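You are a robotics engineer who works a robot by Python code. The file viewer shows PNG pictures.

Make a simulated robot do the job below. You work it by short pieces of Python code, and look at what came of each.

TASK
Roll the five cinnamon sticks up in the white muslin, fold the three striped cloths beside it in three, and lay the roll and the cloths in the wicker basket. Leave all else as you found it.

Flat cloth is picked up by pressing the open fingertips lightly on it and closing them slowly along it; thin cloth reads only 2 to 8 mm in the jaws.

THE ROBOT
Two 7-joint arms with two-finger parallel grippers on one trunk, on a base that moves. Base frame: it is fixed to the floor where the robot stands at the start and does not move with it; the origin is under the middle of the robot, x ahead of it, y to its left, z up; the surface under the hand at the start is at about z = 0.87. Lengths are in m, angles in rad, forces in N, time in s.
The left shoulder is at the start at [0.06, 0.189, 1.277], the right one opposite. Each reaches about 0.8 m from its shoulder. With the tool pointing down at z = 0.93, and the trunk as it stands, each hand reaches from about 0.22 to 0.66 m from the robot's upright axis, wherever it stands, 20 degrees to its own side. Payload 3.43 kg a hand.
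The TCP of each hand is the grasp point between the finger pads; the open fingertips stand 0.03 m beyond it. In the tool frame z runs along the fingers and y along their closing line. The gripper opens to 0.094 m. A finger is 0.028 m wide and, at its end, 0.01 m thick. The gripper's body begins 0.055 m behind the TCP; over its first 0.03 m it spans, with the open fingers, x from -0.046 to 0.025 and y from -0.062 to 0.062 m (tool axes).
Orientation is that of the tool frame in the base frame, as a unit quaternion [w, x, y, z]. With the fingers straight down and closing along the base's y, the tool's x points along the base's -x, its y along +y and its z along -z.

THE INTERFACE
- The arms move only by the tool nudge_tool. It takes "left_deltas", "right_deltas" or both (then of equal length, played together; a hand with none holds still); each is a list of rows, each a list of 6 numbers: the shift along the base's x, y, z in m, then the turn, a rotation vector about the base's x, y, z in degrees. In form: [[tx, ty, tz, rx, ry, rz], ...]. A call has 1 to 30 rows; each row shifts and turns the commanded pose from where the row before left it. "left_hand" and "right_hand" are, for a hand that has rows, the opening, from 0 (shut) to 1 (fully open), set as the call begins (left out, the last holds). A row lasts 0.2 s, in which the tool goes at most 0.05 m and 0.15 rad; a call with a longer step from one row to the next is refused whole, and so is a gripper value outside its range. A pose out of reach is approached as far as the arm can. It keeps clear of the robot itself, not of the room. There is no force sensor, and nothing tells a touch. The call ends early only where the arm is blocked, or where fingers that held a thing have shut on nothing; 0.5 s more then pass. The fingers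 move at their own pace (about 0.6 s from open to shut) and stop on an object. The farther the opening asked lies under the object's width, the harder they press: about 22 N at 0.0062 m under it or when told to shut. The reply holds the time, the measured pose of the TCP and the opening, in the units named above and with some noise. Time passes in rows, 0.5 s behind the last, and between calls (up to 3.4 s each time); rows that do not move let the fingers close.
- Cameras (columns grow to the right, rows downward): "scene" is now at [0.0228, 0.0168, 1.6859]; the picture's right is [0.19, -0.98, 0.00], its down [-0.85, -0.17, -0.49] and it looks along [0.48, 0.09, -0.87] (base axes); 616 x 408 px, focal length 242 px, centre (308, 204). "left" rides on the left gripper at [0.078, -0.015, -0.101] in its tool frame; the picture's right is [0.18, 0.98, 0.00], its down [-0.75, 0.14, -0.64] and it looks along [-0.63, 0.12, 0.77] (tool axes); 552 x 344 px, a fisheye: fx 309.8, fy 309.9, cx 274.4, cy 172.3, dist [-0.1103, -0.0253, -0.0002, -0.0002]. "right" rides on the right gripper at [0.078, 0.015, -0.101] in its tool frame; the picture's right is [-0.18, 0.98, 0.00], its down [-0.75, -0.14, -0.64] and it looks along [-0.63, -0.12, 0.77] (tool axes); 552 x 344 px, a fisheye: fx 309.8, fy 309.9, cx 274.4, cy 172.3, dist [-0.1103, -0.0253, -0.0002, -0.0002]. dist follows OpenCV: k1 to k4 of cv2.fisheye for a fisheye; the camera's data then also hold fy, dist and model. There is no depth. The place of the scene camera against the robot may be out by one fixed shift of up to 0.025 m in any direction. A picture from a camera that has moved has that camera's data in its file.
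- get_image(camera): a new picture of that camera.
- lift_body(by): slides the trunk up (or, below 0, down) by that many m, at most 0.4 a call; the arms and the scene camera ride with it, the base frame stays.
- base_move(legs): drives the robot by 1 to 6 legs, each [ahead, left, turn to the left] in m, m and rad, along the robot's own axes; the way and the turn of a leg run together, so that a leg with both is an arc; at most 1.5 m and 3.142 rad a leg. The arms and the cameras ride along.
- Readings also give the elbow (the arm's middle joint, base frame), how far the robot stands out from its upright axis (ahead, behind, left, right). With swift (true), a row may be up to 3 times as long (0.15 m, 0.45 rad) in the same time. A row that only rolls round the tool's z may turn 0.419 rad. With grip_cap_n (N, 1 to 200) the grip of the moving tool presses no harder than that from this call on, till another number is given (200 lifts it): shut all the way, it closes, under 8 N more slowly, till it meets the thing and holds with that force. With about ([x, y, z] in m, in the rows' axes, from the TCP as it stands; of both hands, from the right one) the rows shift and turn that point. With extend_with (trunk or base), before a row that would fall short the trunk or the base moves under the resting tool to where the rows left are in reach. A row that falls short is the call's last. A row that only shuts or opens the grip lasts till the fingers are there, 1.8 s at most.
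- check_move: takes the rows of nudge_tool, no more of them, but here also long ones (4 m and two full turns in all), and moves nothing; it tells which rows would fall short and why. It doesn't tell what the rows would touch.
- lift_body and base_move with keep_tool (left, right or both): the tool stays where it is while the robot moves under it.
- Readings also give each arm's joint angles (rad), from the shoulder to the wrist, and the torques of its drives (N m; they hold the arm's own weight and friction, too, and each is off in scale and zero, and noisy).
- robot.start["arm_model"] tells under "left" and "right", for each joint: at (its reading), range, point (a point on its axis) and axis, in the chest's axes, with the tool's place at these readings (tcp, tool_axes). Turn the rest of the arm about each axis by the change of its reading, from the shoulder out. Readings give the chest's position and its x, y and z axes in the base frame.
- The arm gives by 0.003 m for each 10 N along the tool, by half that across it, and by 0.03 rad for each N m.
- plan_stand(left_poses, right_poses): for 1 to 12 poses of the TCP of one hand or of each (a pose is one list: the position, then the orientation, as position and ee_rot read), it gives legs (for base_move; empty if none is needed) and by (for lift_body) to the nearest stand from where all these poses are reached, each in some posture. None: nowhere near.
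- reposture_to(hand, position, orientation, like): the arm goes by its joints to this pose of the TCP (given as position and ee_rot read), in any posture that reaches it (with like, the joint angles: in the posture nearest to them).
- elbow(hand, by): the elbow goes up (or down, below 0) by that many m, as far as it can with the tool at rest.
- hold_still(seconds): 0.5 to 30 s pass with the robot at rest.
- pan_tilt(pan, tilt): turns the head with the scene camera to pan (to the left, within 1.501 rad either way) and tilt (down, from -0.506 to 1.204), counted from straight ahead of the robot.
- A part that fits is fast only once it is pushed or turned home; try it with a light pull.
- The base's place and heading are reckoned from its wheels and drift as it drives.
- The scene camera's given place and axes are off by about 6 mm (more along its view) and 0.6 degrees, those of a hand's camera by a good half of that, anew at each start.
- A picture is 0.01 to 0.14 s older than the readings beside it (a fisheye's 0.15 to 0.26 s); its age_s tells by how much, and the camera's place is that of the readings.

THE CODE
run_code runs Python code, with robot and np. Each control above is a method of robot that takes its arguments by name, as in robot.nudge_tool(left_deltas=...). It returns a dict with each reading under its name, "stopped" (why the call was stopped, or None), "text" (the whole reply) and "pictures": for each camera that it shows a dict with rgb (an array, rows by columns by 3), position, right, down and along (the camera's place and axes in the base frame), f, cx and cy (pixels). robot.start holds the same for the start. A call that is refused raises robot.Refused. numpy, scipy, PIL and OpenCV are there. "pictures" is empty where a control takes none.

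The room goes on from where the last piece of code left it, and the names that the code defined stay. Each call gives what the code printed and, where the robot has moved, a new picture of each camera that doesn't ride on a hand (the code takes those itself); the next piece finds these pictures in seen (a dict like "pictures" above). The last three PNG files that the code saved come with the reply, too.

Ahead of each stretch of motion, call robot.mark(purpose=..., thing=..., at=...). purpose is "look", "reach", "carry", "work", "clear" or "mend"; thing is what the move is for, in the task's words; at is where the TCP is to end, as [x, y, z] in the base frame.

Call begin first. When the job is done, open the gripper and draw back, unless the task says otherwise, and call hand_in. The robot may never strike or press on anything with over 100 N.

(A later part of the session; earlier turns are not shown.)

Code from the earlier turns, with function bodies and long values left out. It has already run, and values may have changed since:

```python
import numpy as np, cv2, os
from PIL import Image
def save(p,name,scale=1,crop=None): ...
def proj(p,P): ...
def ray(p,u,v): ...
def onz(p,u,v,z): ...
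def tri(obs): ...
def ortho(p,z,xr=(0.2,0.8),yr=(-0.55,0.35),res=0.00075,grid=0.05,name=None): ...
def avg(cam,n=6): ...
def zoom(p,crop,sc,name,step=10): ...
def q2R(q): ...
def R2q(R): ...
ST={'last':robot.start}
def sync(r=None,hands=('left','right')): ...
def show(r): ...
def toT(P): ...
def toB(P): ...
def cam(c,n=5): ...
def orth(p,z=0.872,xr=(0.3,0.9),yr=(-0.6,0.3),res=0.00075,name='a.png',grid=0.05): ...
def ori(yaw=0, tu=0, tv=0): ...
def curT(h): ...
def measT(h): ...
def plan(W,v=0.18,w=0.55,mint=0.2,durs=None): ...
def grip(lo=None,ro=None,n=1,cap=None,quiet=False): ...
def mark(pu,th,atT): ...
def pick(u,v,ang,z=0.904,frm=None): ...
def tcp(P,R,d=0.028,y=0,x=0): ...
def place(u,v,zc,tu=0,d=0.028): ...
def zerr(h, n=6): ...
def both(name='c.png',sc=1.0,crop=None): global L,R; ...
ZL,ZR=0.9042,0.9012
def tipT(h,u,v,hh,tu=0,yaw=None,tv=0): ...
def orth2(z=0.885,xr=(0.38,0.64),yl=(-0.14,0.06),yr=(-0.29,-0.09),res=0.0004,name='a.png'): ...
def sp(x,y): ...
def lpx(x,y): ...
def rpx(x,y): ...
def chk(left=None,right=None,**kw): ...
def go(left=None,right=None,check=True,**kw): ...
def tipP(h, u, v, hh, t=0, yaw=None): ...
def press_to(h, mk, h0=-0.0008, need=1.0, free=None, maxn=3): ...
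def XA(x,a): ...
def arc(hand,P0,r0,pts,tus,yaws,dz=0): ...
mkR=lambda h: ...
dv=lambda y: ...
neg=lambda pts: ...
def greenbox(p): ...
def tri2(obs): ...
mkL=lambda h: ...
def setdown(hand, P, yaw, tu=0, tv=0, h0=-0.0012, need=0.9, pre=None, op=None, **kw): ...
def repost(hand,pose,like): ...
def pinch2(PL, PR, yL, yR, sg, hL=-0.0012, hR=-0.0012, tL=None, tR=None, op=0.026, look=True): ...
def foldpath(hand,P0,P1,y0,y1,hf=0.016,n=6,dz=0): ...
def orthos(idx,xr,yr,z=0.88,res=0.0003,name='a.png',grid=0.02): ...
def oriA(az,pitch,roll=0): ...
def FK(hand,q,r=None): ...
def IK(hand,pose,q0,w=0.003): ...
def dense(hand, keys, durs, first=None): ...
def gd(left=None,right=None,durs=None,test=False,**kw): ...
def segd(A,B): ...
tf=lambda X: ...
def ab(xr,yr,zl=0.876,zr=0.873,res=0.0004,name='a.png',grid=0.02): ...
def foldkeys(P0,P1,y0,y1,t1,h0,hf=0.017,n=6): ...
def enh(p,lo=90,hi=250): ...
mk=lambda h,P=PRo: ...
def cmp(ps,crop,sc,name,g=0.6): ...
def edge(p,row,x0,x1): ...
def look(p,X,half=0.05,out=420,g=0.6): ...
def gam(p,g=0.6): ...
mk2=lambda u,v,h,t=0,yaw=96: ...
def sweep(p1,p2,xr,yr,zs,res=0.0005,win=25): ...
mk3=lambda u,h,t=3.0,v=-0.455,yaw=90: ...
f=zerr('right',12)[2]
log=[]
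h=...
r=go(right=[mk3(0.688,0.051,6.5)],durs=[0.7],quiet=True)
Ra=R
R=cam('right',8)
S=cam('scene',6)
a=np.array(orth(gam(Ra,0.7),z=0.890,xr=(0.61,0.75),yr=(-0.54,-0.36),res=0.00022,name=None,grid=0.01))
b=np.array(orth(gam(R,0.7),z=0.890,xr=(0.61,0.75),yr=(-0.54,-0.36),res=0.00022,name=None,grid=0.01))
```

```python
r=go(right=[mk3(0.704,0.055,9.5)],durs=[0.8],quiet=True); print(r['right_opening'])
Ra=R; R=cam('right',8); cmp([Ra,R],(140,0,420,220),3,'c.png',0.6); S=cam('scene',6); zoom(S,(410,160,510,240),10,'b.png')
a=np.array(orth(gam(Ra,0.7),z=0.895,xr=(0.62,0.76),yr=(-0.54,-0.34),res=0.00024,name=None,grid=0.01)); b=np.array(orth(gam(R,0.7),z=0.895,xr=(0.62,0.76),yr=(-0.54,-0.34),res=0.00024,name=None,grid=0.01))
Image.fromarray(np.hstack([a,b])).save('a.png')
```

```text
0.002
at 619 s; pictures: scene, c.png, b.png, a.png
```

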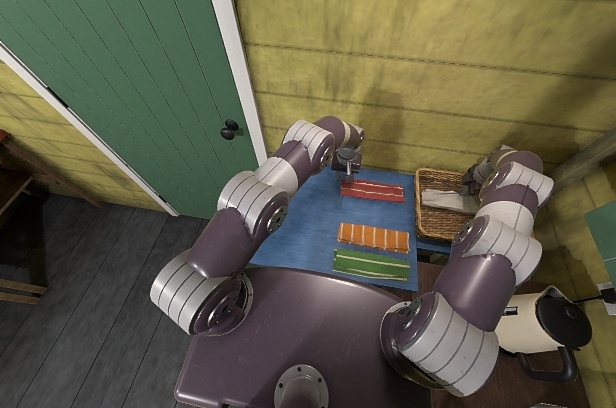

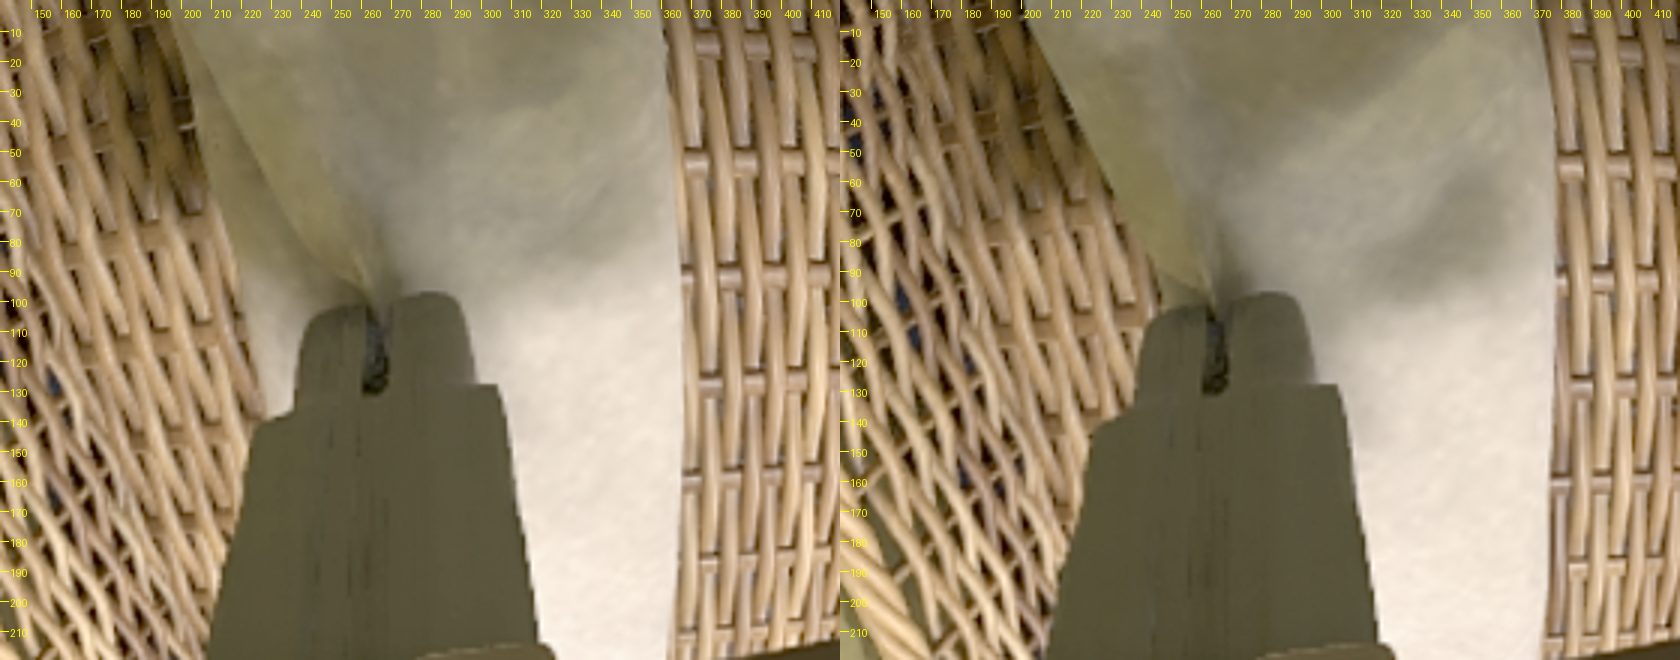

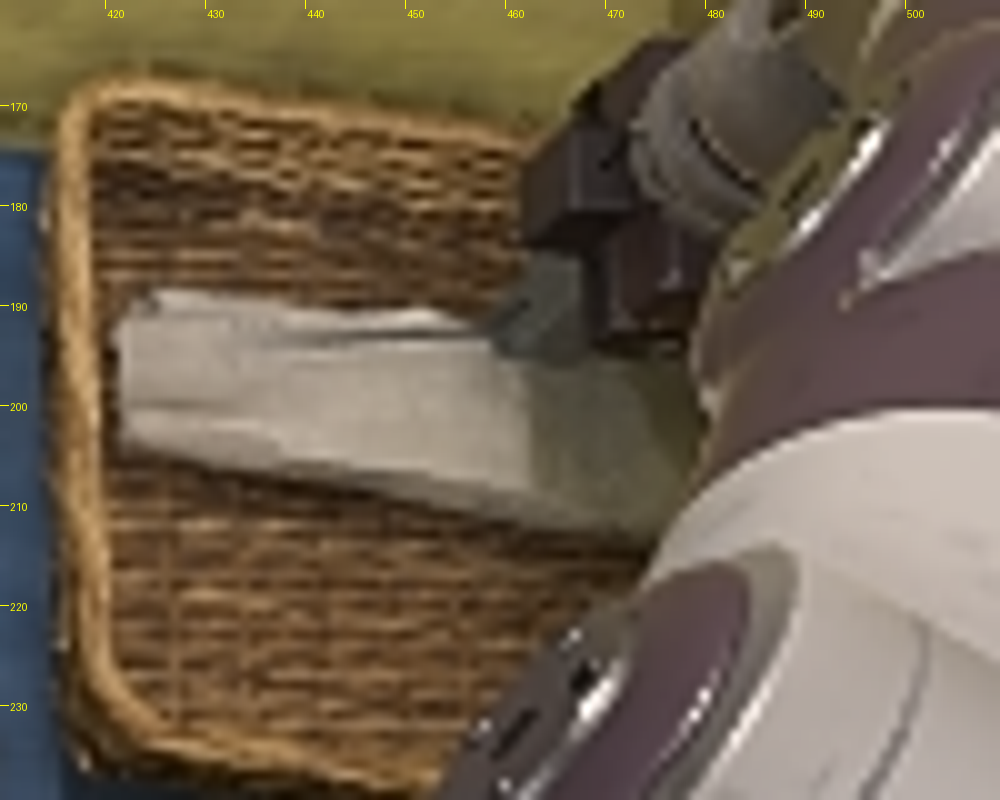

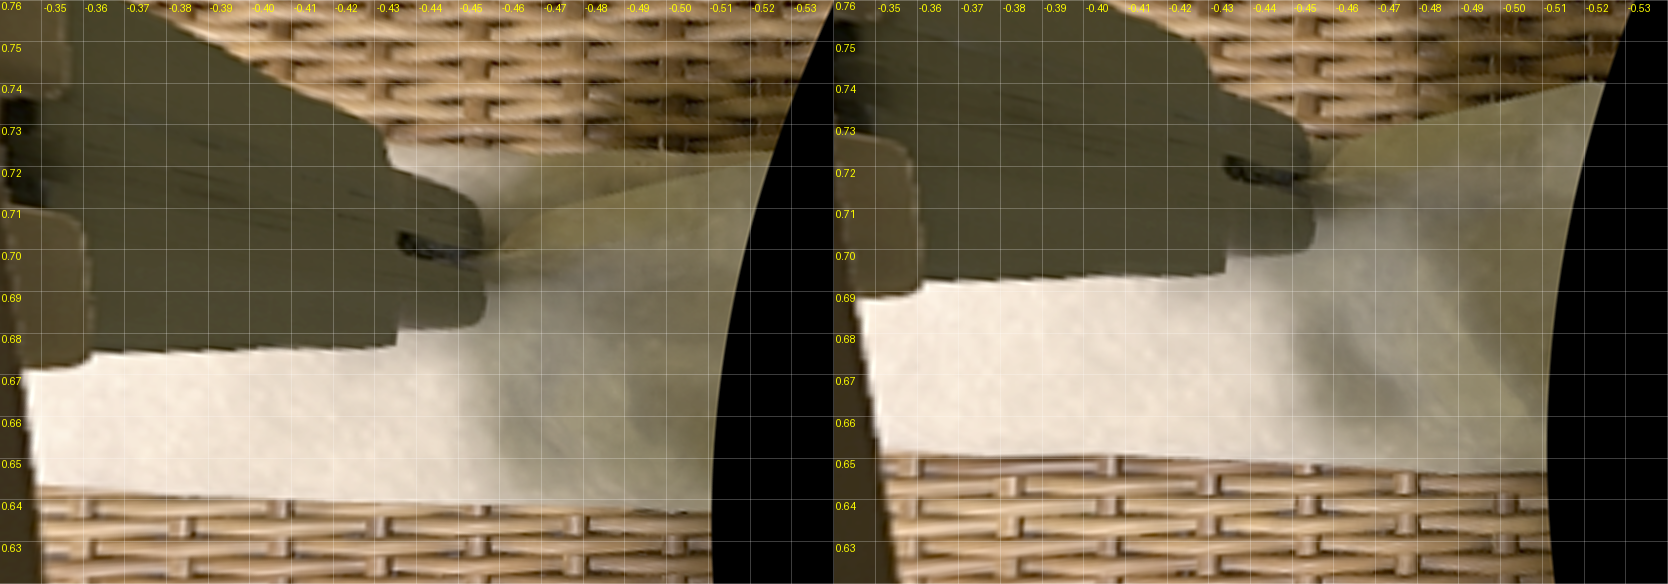

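```python
Sa=S
r=go(right=[mk3(0.720,0.051,12.5)],durs=[0.8],quiet=True); print(r['right_opening'])
Ra=R; R=cam('right',8); cmp([Ra,R],(140,0,420,220),3,'c.png',0.6); S=cam('scene',8); cmp([Sa,S],(412,170,492,230),10,'b.png',0.8)
a=np.array(orth(gam(Ra,0.7),z=0.895,xr=(0.62,0.76),yr=(-0.54,-0.34),res=0.00024,name=None,grid=0.01)); b=np.array(orth(gam(R,0.7),z=0.895,xr=(0.62,0.76),yr=(-0.54,-0.34),res=0.00024,name=None,grid=0.01))
Image.fromarray(np.hstack([a,b])).save('a.png')
```

```text
0.002
at 621 s; pictures: scene, c.png, b.png, a.png
```

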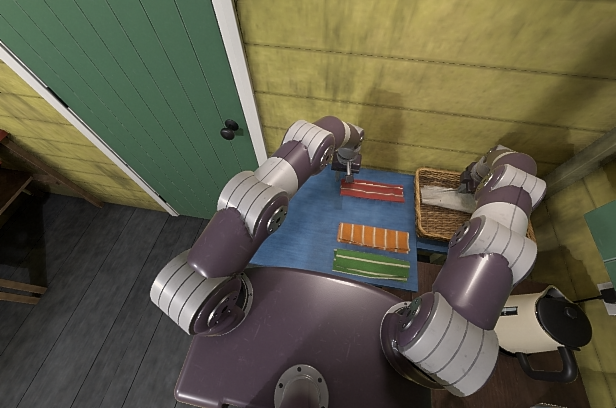

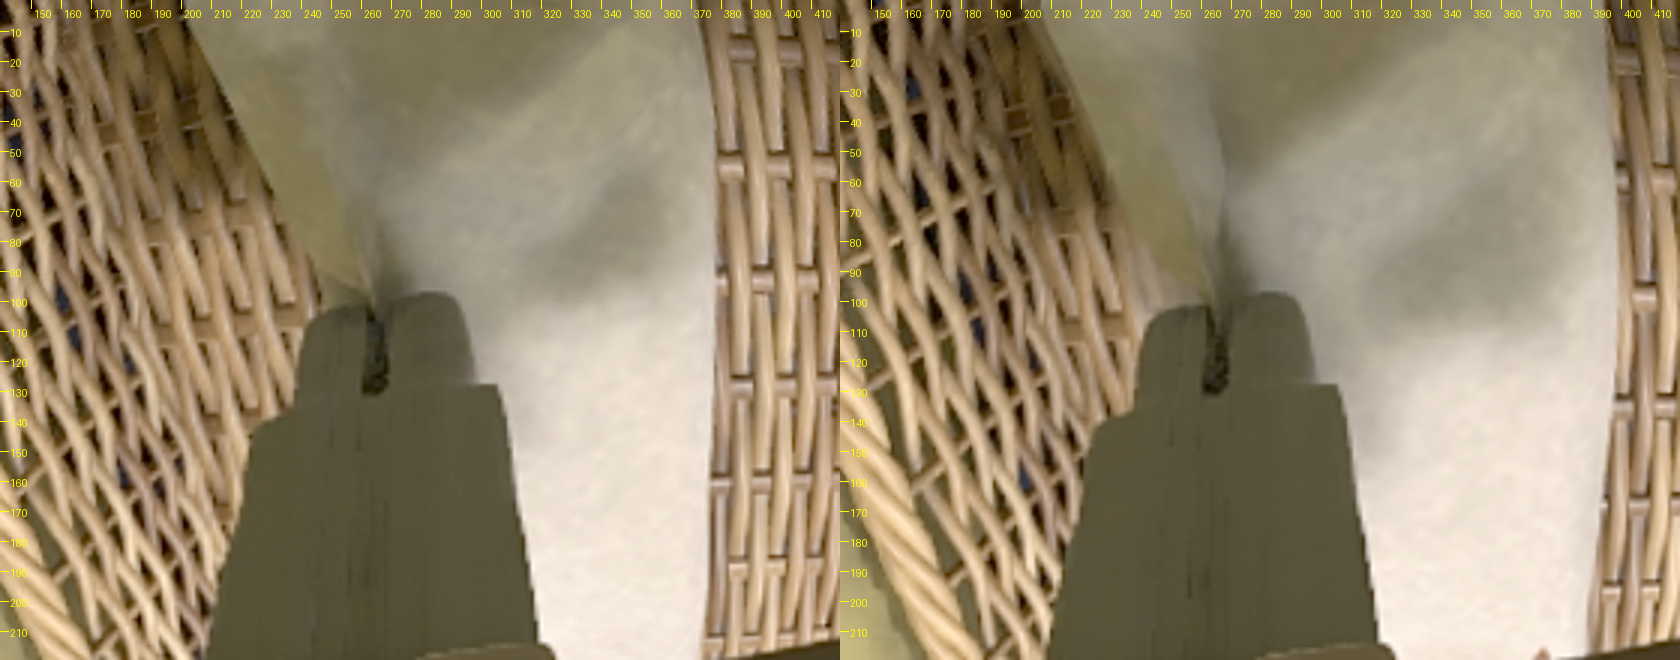

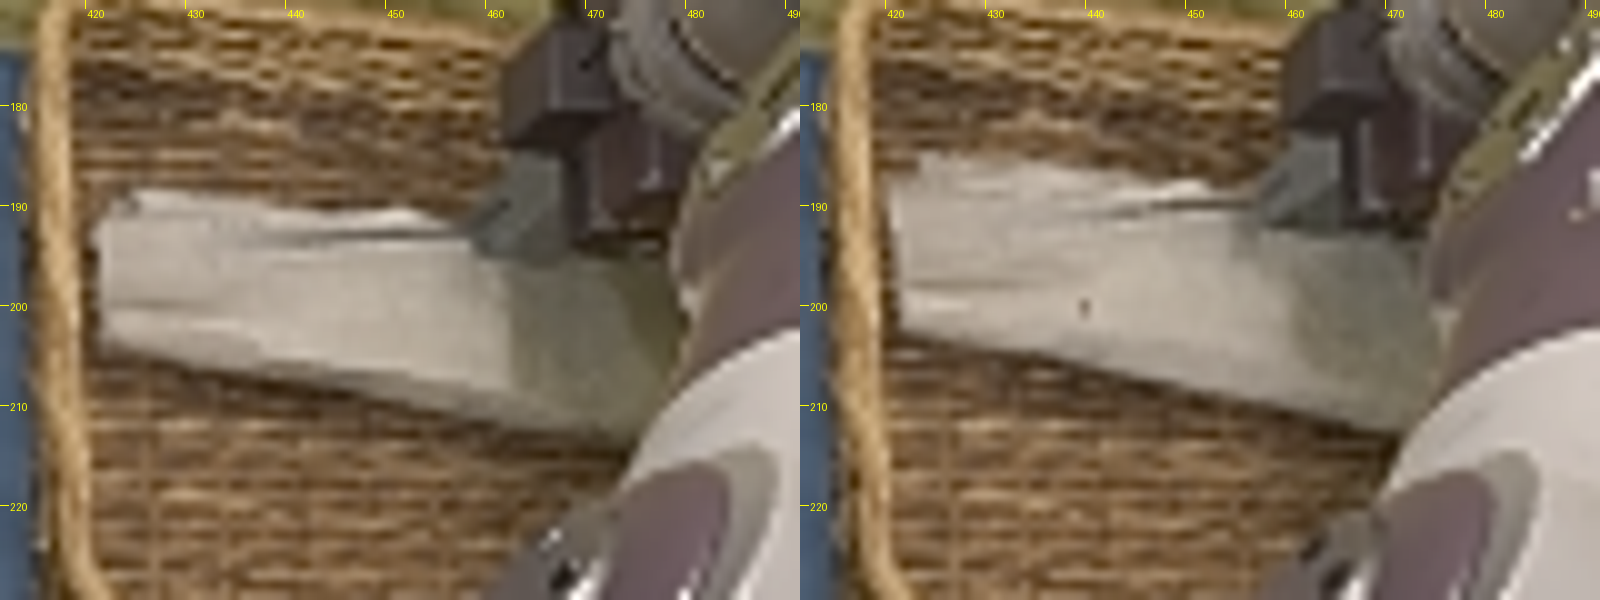

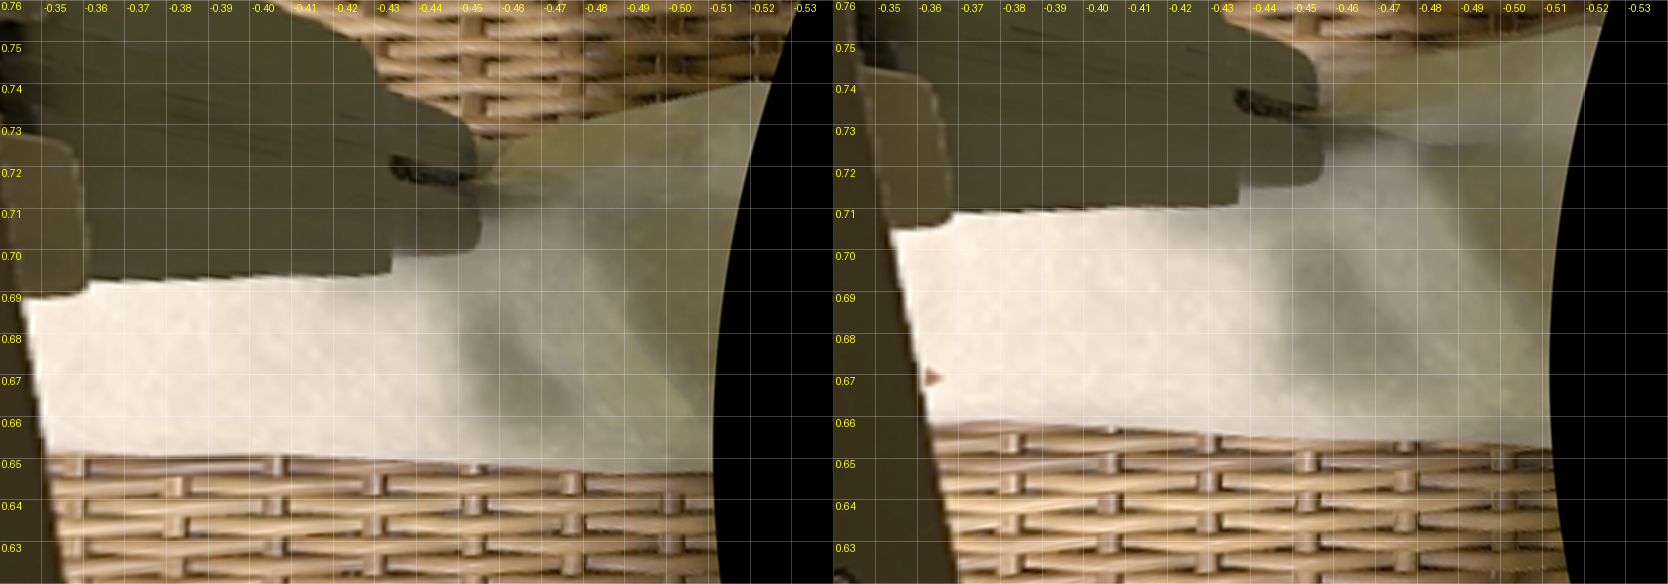

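```python
Sa=S
r=go(right=[mk3(0.732,0.056,15)],durs=[0.8],quiet=True); print(r['right_opening'])
Ra=R; R=cam('right',8); cmp([Ra,R],(170,0,450,220),3,'c.png',0.6); S=cam('scene',8); cmp([Sa,S],(412,170,492,230),10,'b.png',0.8)
a=np.array(orth(gam(Ra,0.7),z=0.890,xr=(0.63,0.78),yr=(-0.54,-0.34),res=0.00024,name=None,grid=0.01)); b=np.array(orth(gam(R,0.7),z=0.890,xr=(0.63,0.78),yr=(-0.54,-0.34),res=0.00024,name=None,grid=0.01))
Image.fromarray(np.hstack([a,b])).save('a.png')
```

```text
0.002
at 622 s; pictures: scene, c.png, b.png, a.png
```

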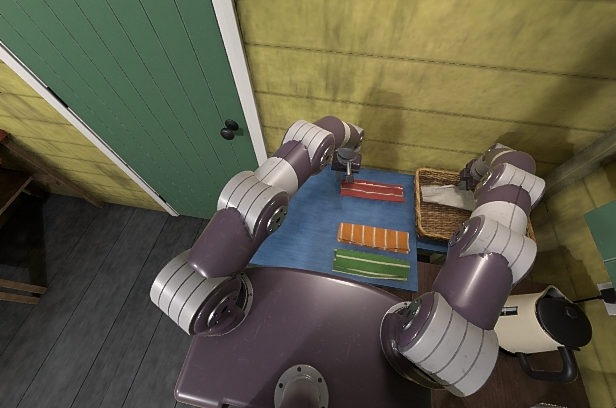

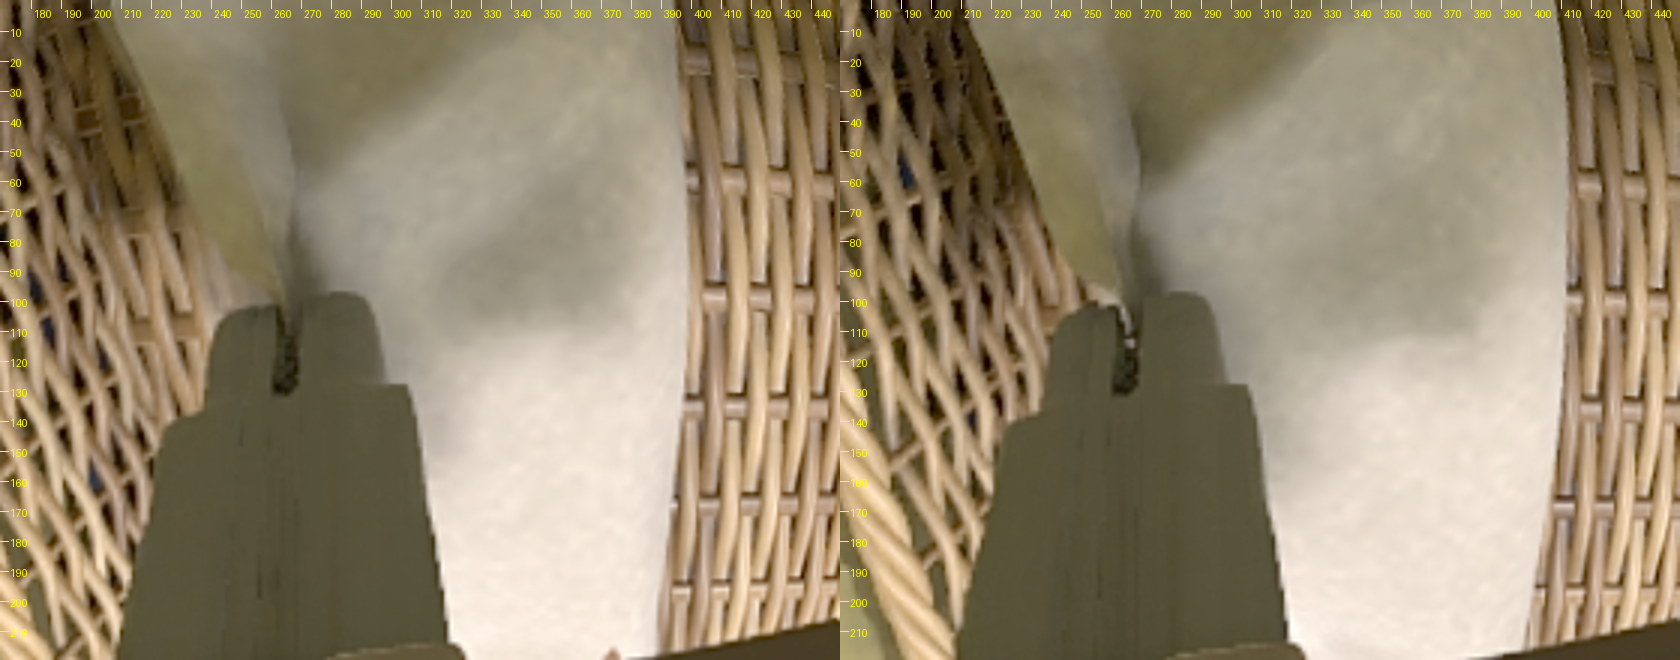

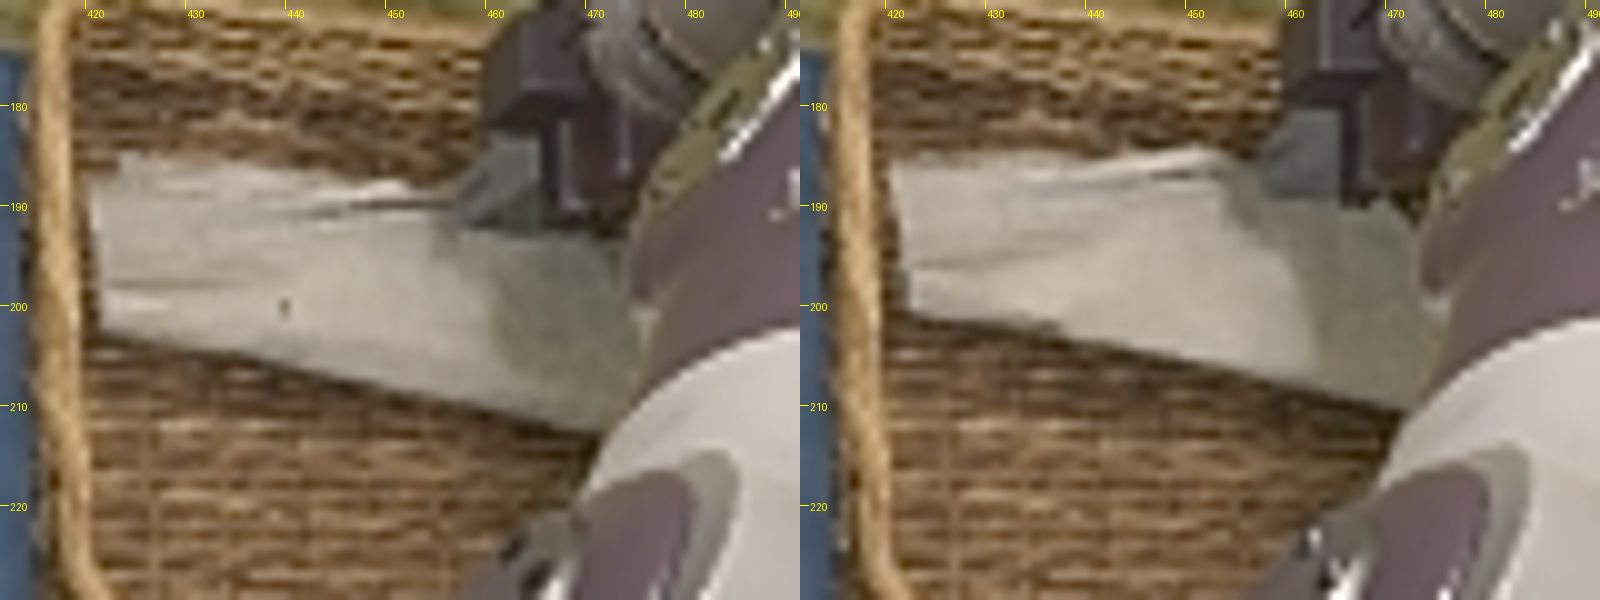

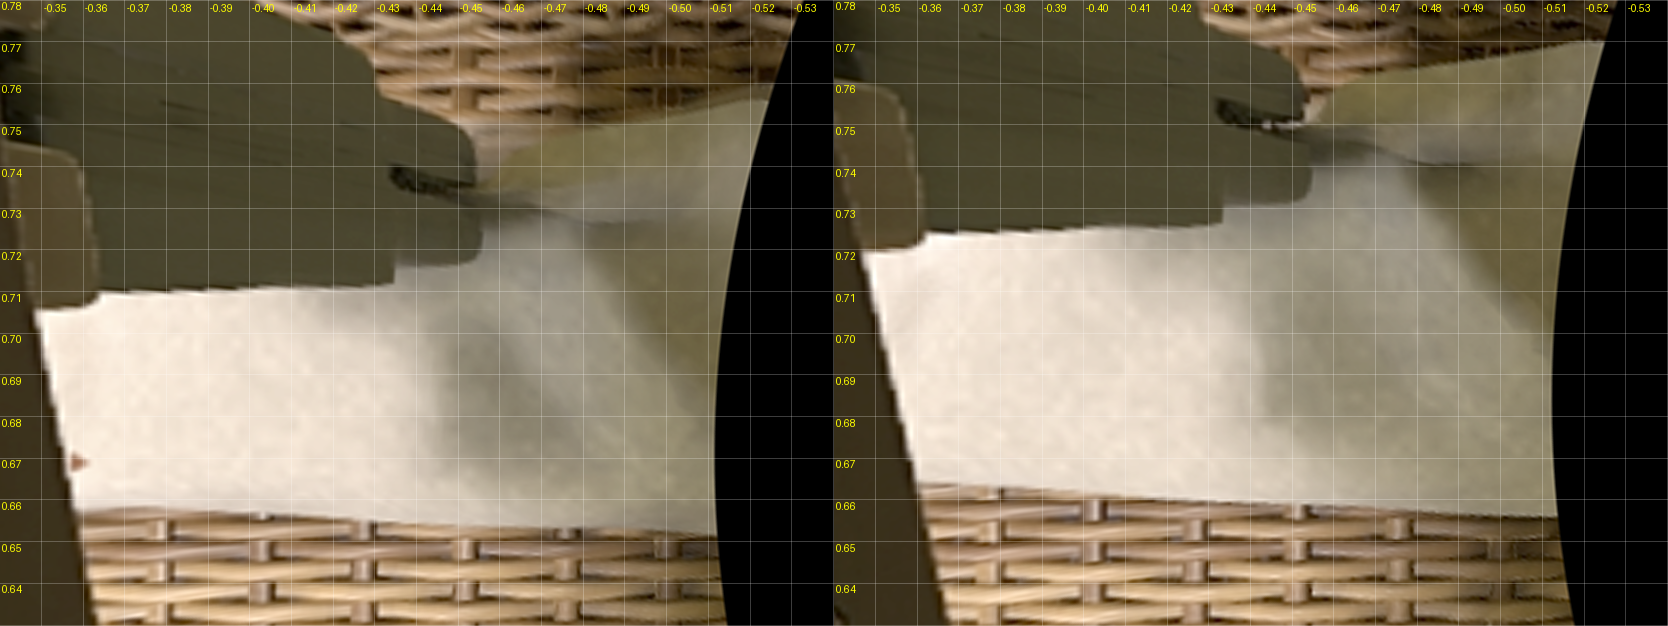

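```python
mark('mend','roll',[0.655,-0.455,ZR+0.085])
kr=[(0.732,-0.455,0.056,15,90),(0.712,-0.455,0.072,12,90),(0.684,-0.455,0.085,8,90),(0.652,-0.455,0.086,3,90)]
r=gd(None,kr,[0.4,0.4,0.6],quiet=True); print(r['right_opening'])
R=cam('right',10); cmp([R],(60,0,400,240),4,'c.png',0.6); S=cam('scene',8); cmp([S],(412,165,512,235),10,'b.png',0.8)
orth(gam(R,0.6),z=0.895,xr=(0.62,0.78),yr=(-0.58,-0.32),res=0.00024,name='a.png',grid=0.01)
```

```text
0.002
at 625 s; pictures: scene, c.png, b.png, a.png
```

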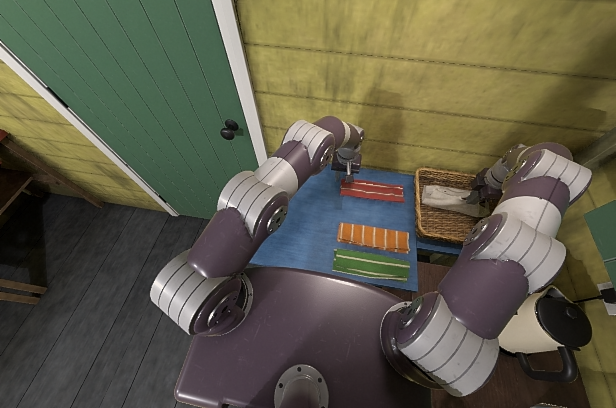

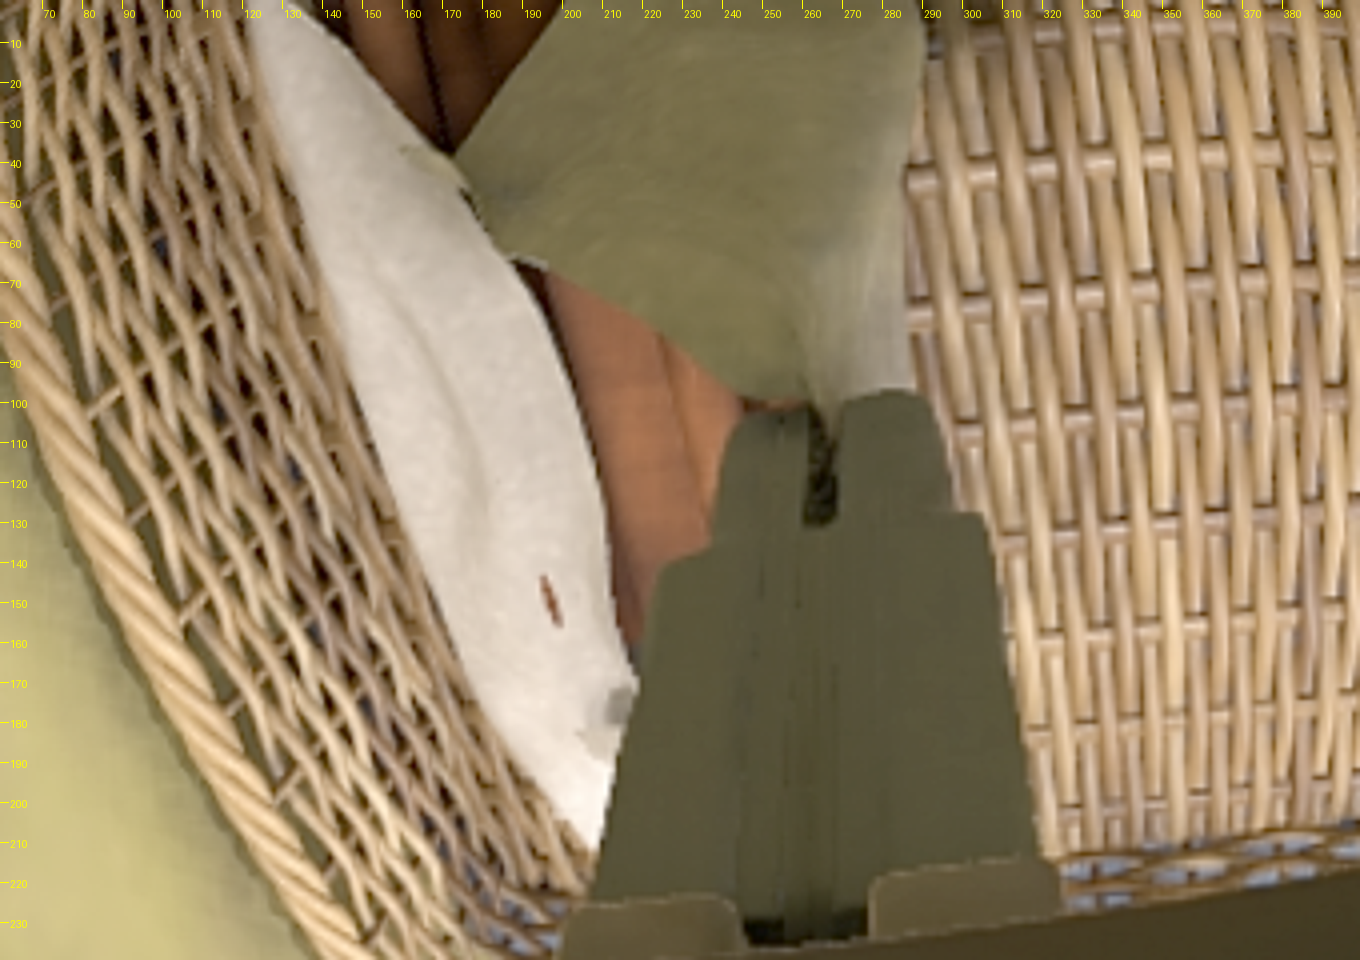

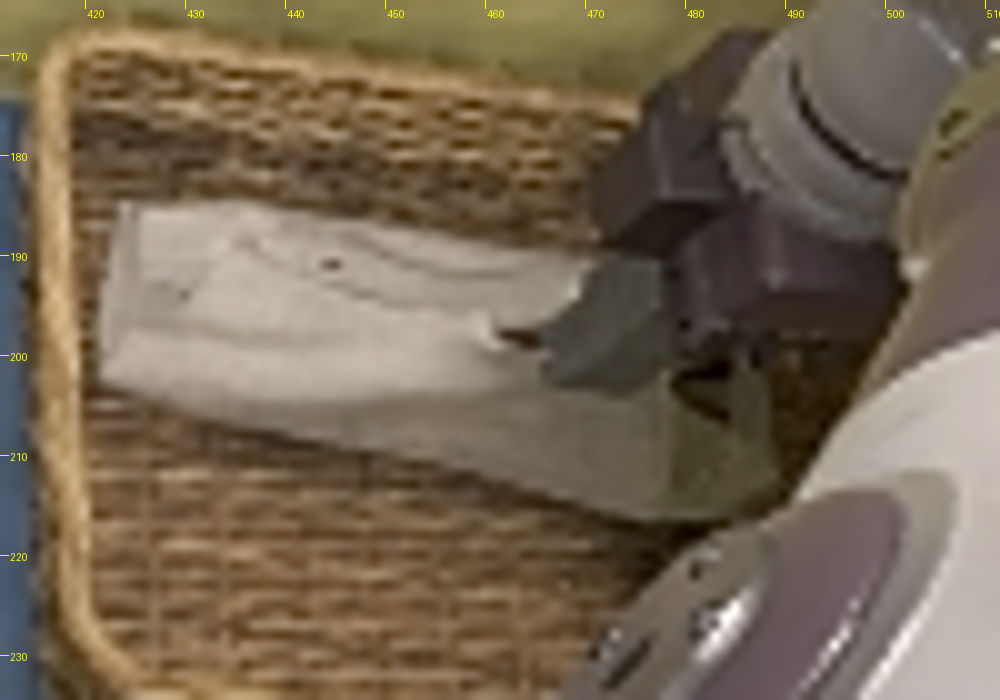

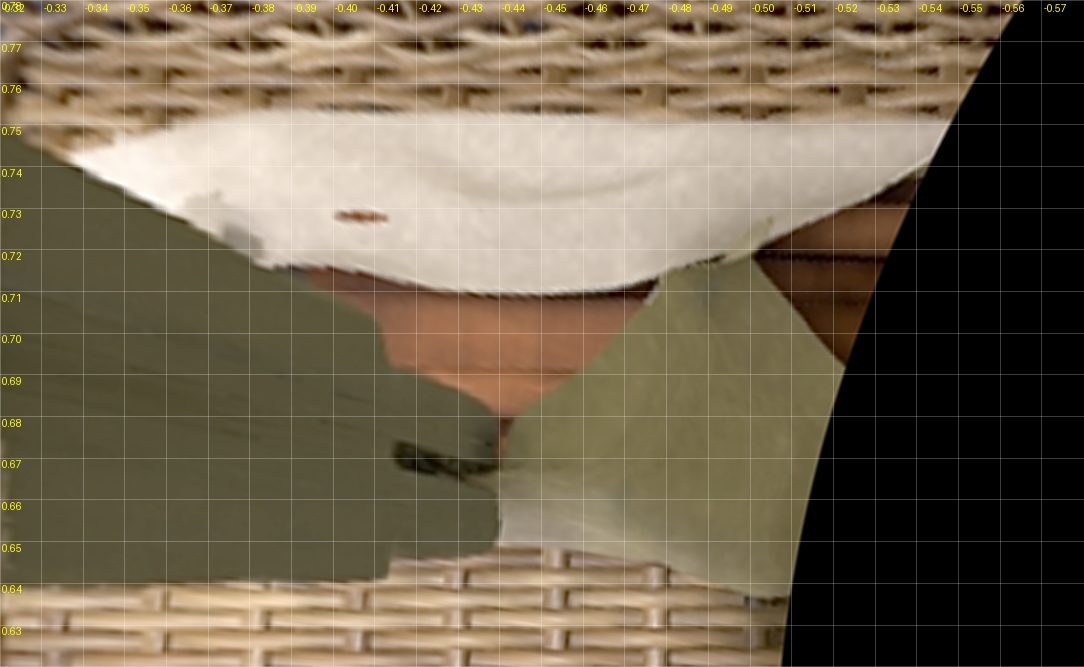

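```python
kr=[(0.652,-0.455,0.086,3,90),(0.615,-0.455,0.080,0,90),(0.583,-0.455,0.050,0,90),(0.568,-0.455,0.020,0,90),(0.550,-0.455,0.016,-3,90)]
mark('mend','roll',[0.55,-0.455,ZR+0.016])
r=gd(None,kr,[0.4,0.6,0.6,0.6],quiet=True); print(r['right_opening'],np.round(r['right_joint angles'],2))
R=cam('right',10); cmp([R],(20,0,400,260),4,'c.png',0.6); S=cam('scene',8); cmp([S],(412,165,512,245),10,'b.png',0.8)
orth(gam(R,0.6),z=0.888,xr=(0.51,0.78),yr=(-0.58,-0.30),res=0.0003,name='a.png',grid=0.02)
```

```text
0.002 [ 0.64  1.12  0.32  1.14  0.    0.6  -2.22]
at 627 s; pictures: scene, c.png, b.png, a.png
```

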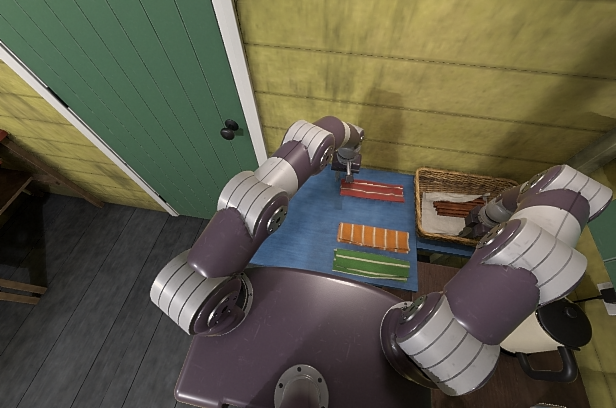

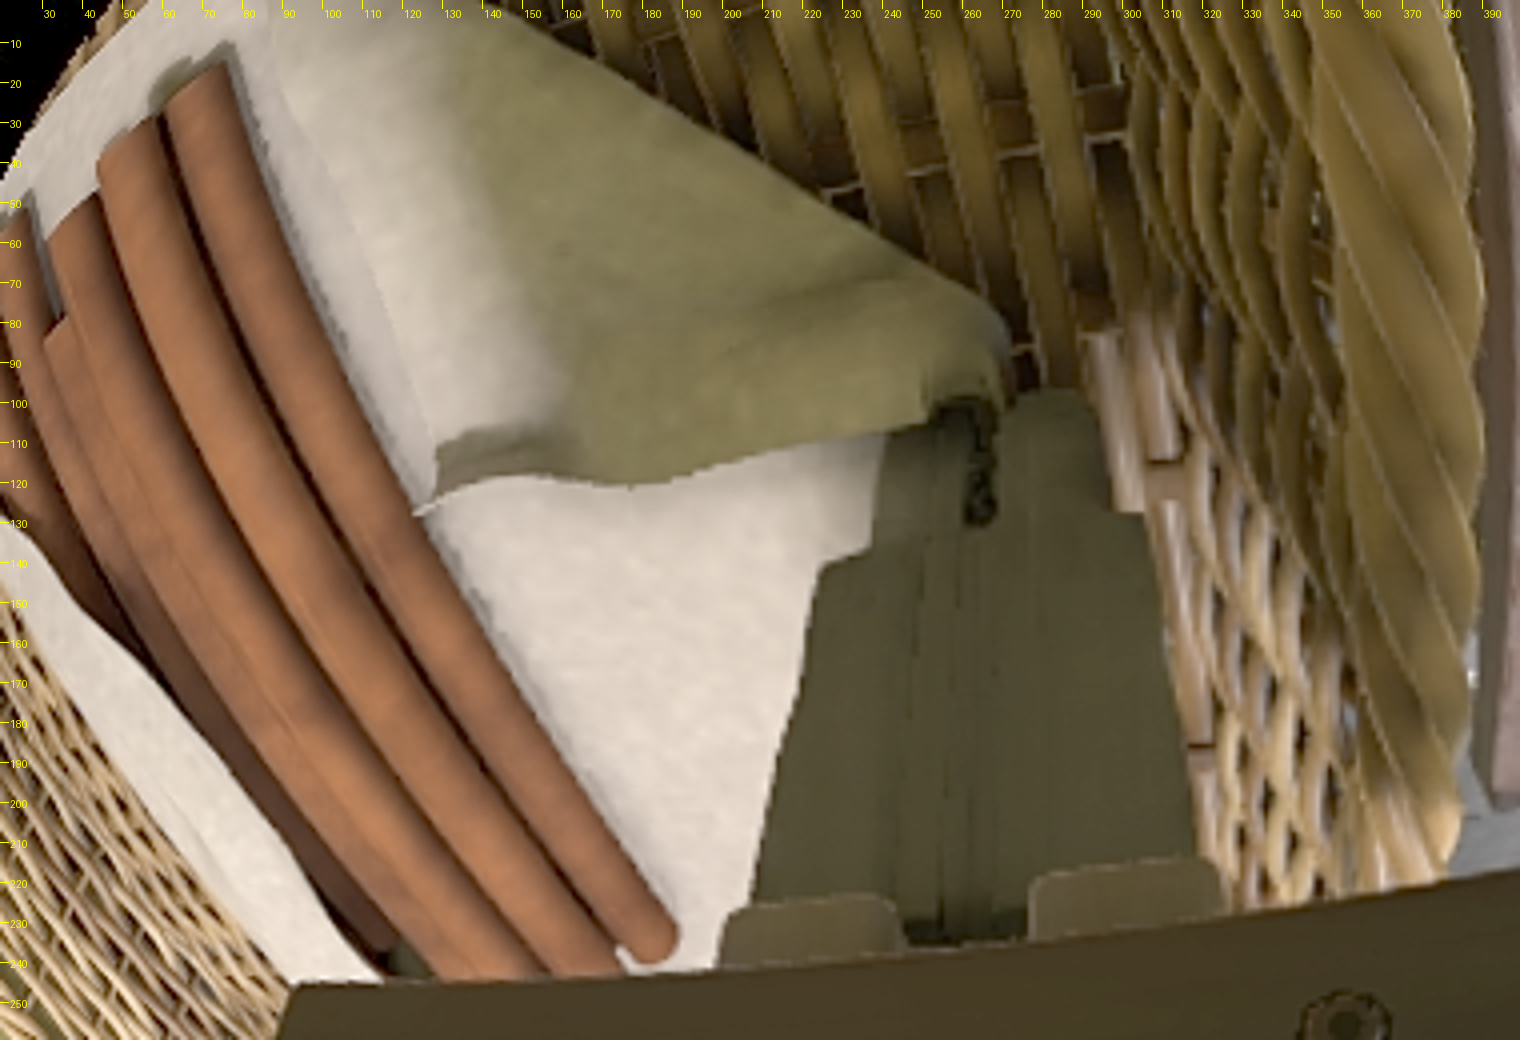

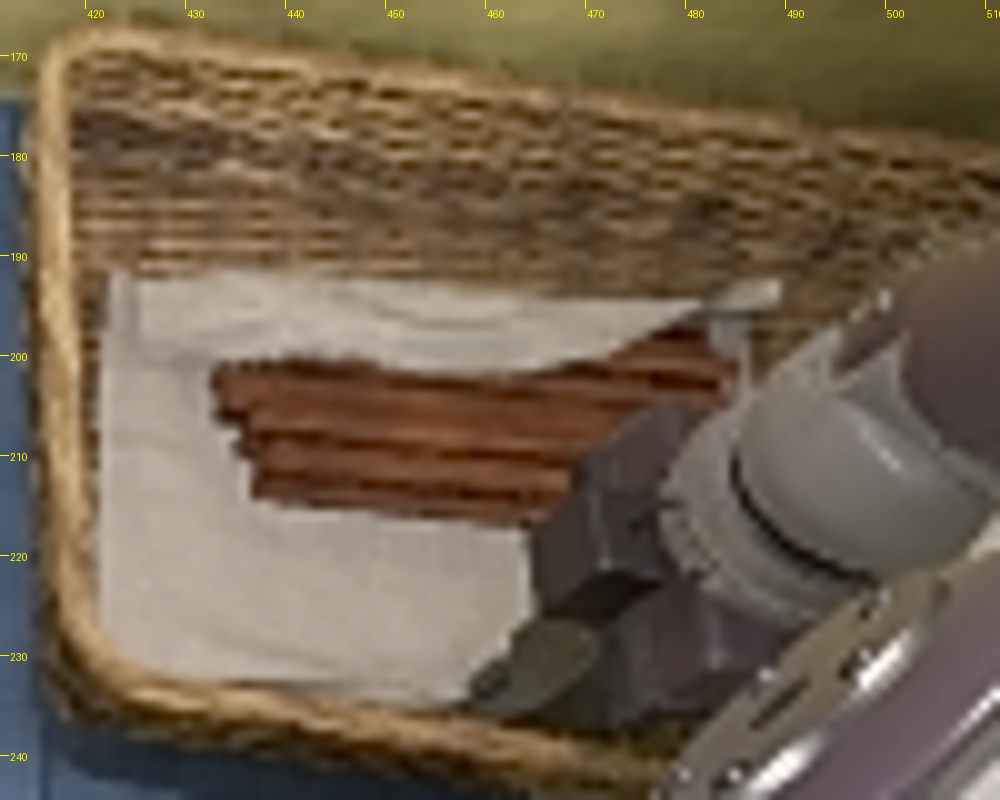

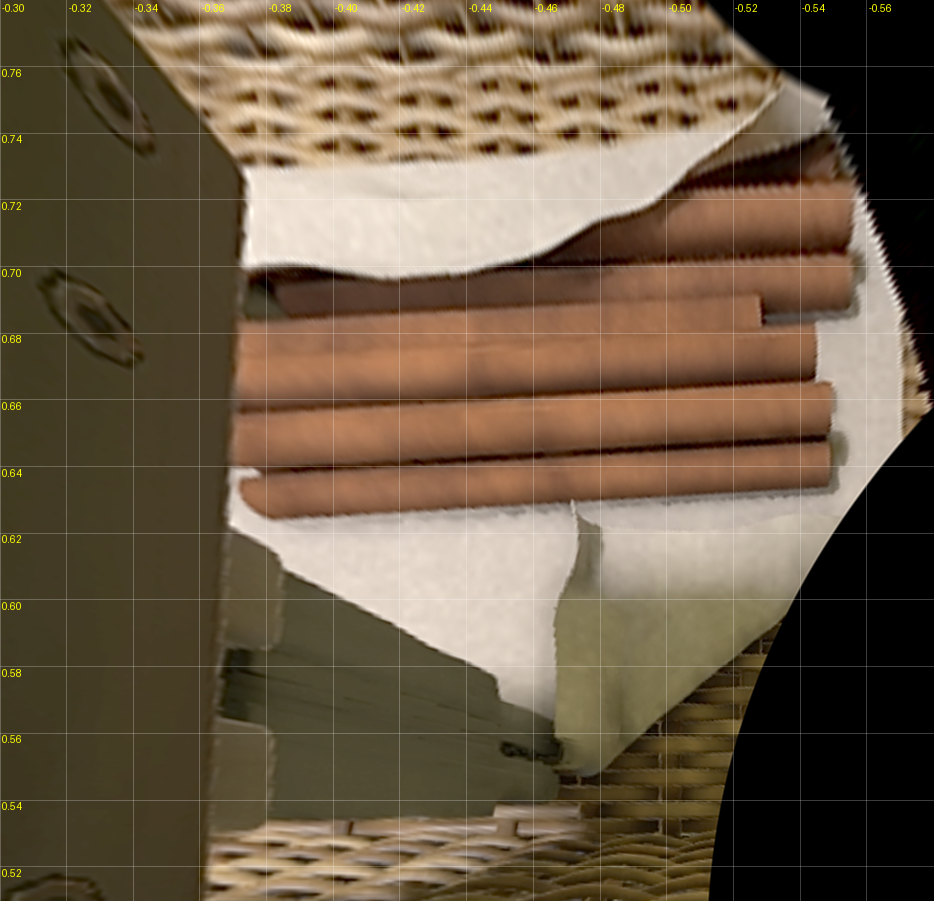

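```python
both('now.png',2)
S=cam('scene',3)
zoom(S,(330,90,616,330),4,'sc.png')
import inspect
print(ST['last'].keys())
```

```text
<lambda> (u, h, t=3.0, v=-0.455, yaw=90)
<lambda> (u, v, h, t=0, yaw=96)
dict_keys(['stopped', 'text', 'clock', 'left_position', 'left_ee_rot', 'left_opening', 'left_joint angles', 'left_joint torques', 'left_elbow', 'right_position', 'right_ee_rot', 'right_opening', 'right_joint angles', 'right_joint torques', 'right_elbow', "right joints allow a turn about the tool's z of", 'trunk travel left (down, up)', 'robot x, y, heading', 'stands out', 'chest position', 'chest axes', 'head pan, tilt', 'pictures'])
at 627 s; pictures: sc.png
```

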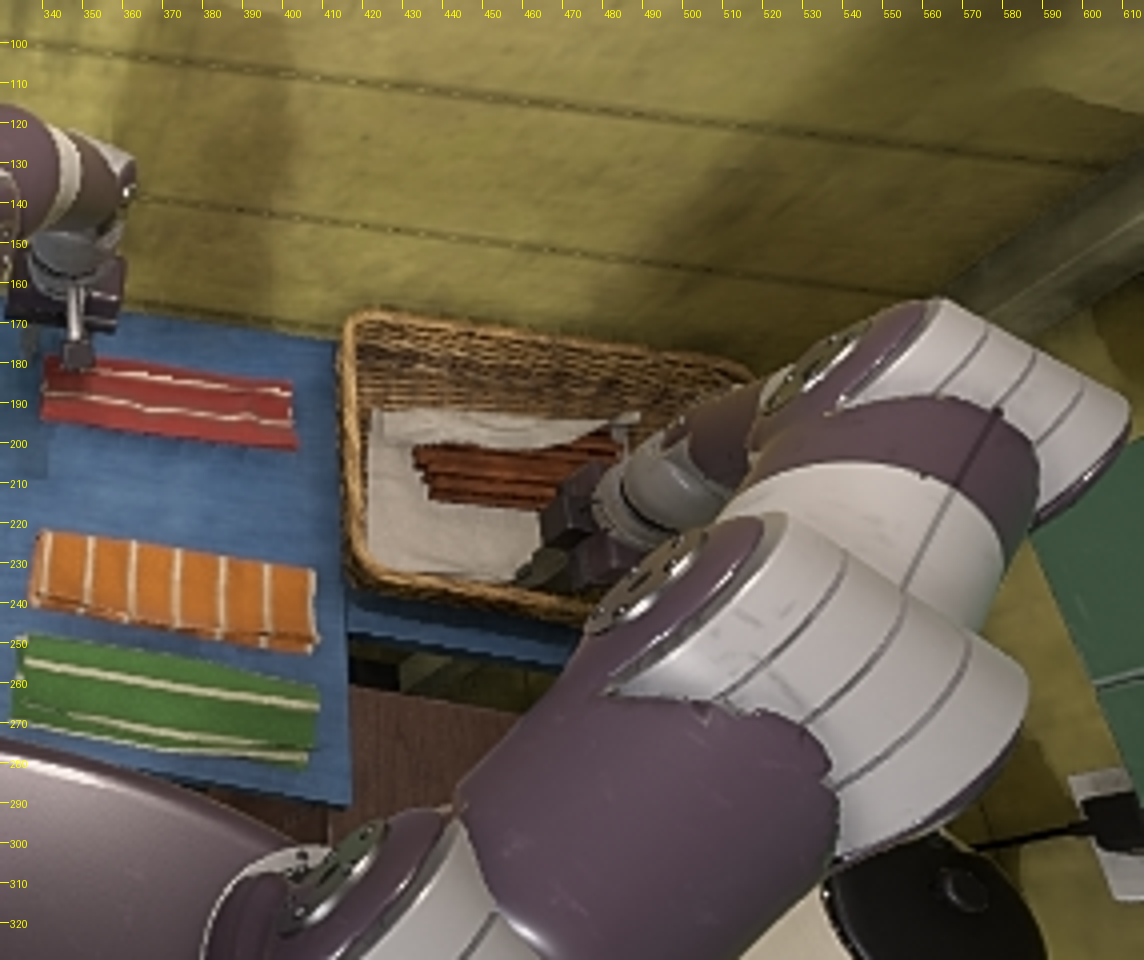

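```python
zoom(R,(0,0,552,344),2.5,'r.png',step=20)
orth(R,z=0.885,xr=(0.5,0.8),yr=(-0.66,-0.28),res=0.0004,name='a.png',grid=0.02)
orth(S,z=0.885,xr=(0.5,0.8),yr=(-0.66,-0.28),res=0.0004,name='b.png',grid=0.02)
print(ST['last']['right_opening'], R['position'], toT(R['position']))
```

```text
Traceback (most recent call last):
  File "code240", line 1, in <module>
    zoom(R,(0,0,552,344),2.5,'r.png',step=20)
    ~~~~^^^^^^^^^^^^^^^^^^^^^^^^^^^^^^^^^^^^^
  File "code3", line 9, in zoom
    im=Image.fromarray(p['rgb']).crop(crop); im=im.resize((im.width*sc,im.height*sc),Image.BICUBIC)
                                                ~~~~~~~~~^^^^^^^^^^^^^^^^^^^^^^^^^^^^^^^^^^^^^^^^^^
TypeError: 'float' object cannot be interpreted as an integer
at 627 s; pictures: none, as the robot has not moved
```

```python
zoom(R,(0,0,552,344),2,'r.png',step=20)
orth(R,z=0.885,xr=(0.5,0.8),yr=(-0.66,-0.28),res=0.0004,name='a.png',grid=0.02)
orth(S,z=0.885,xr=(0.5,0.8),yr=(-0.66,-0.28),res=0.0004,name='b.png',grid=0.02)
print(ST['last']['right_opening'], R['position'], toT(R['position']))
```

```text
0.002 [ 0.54118061 -0.5353044   1.0178    ] [ 0.47710364 -0.59312677  1.0178    ]
at 627 s; pictures: r.png, a.png, b.png
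```

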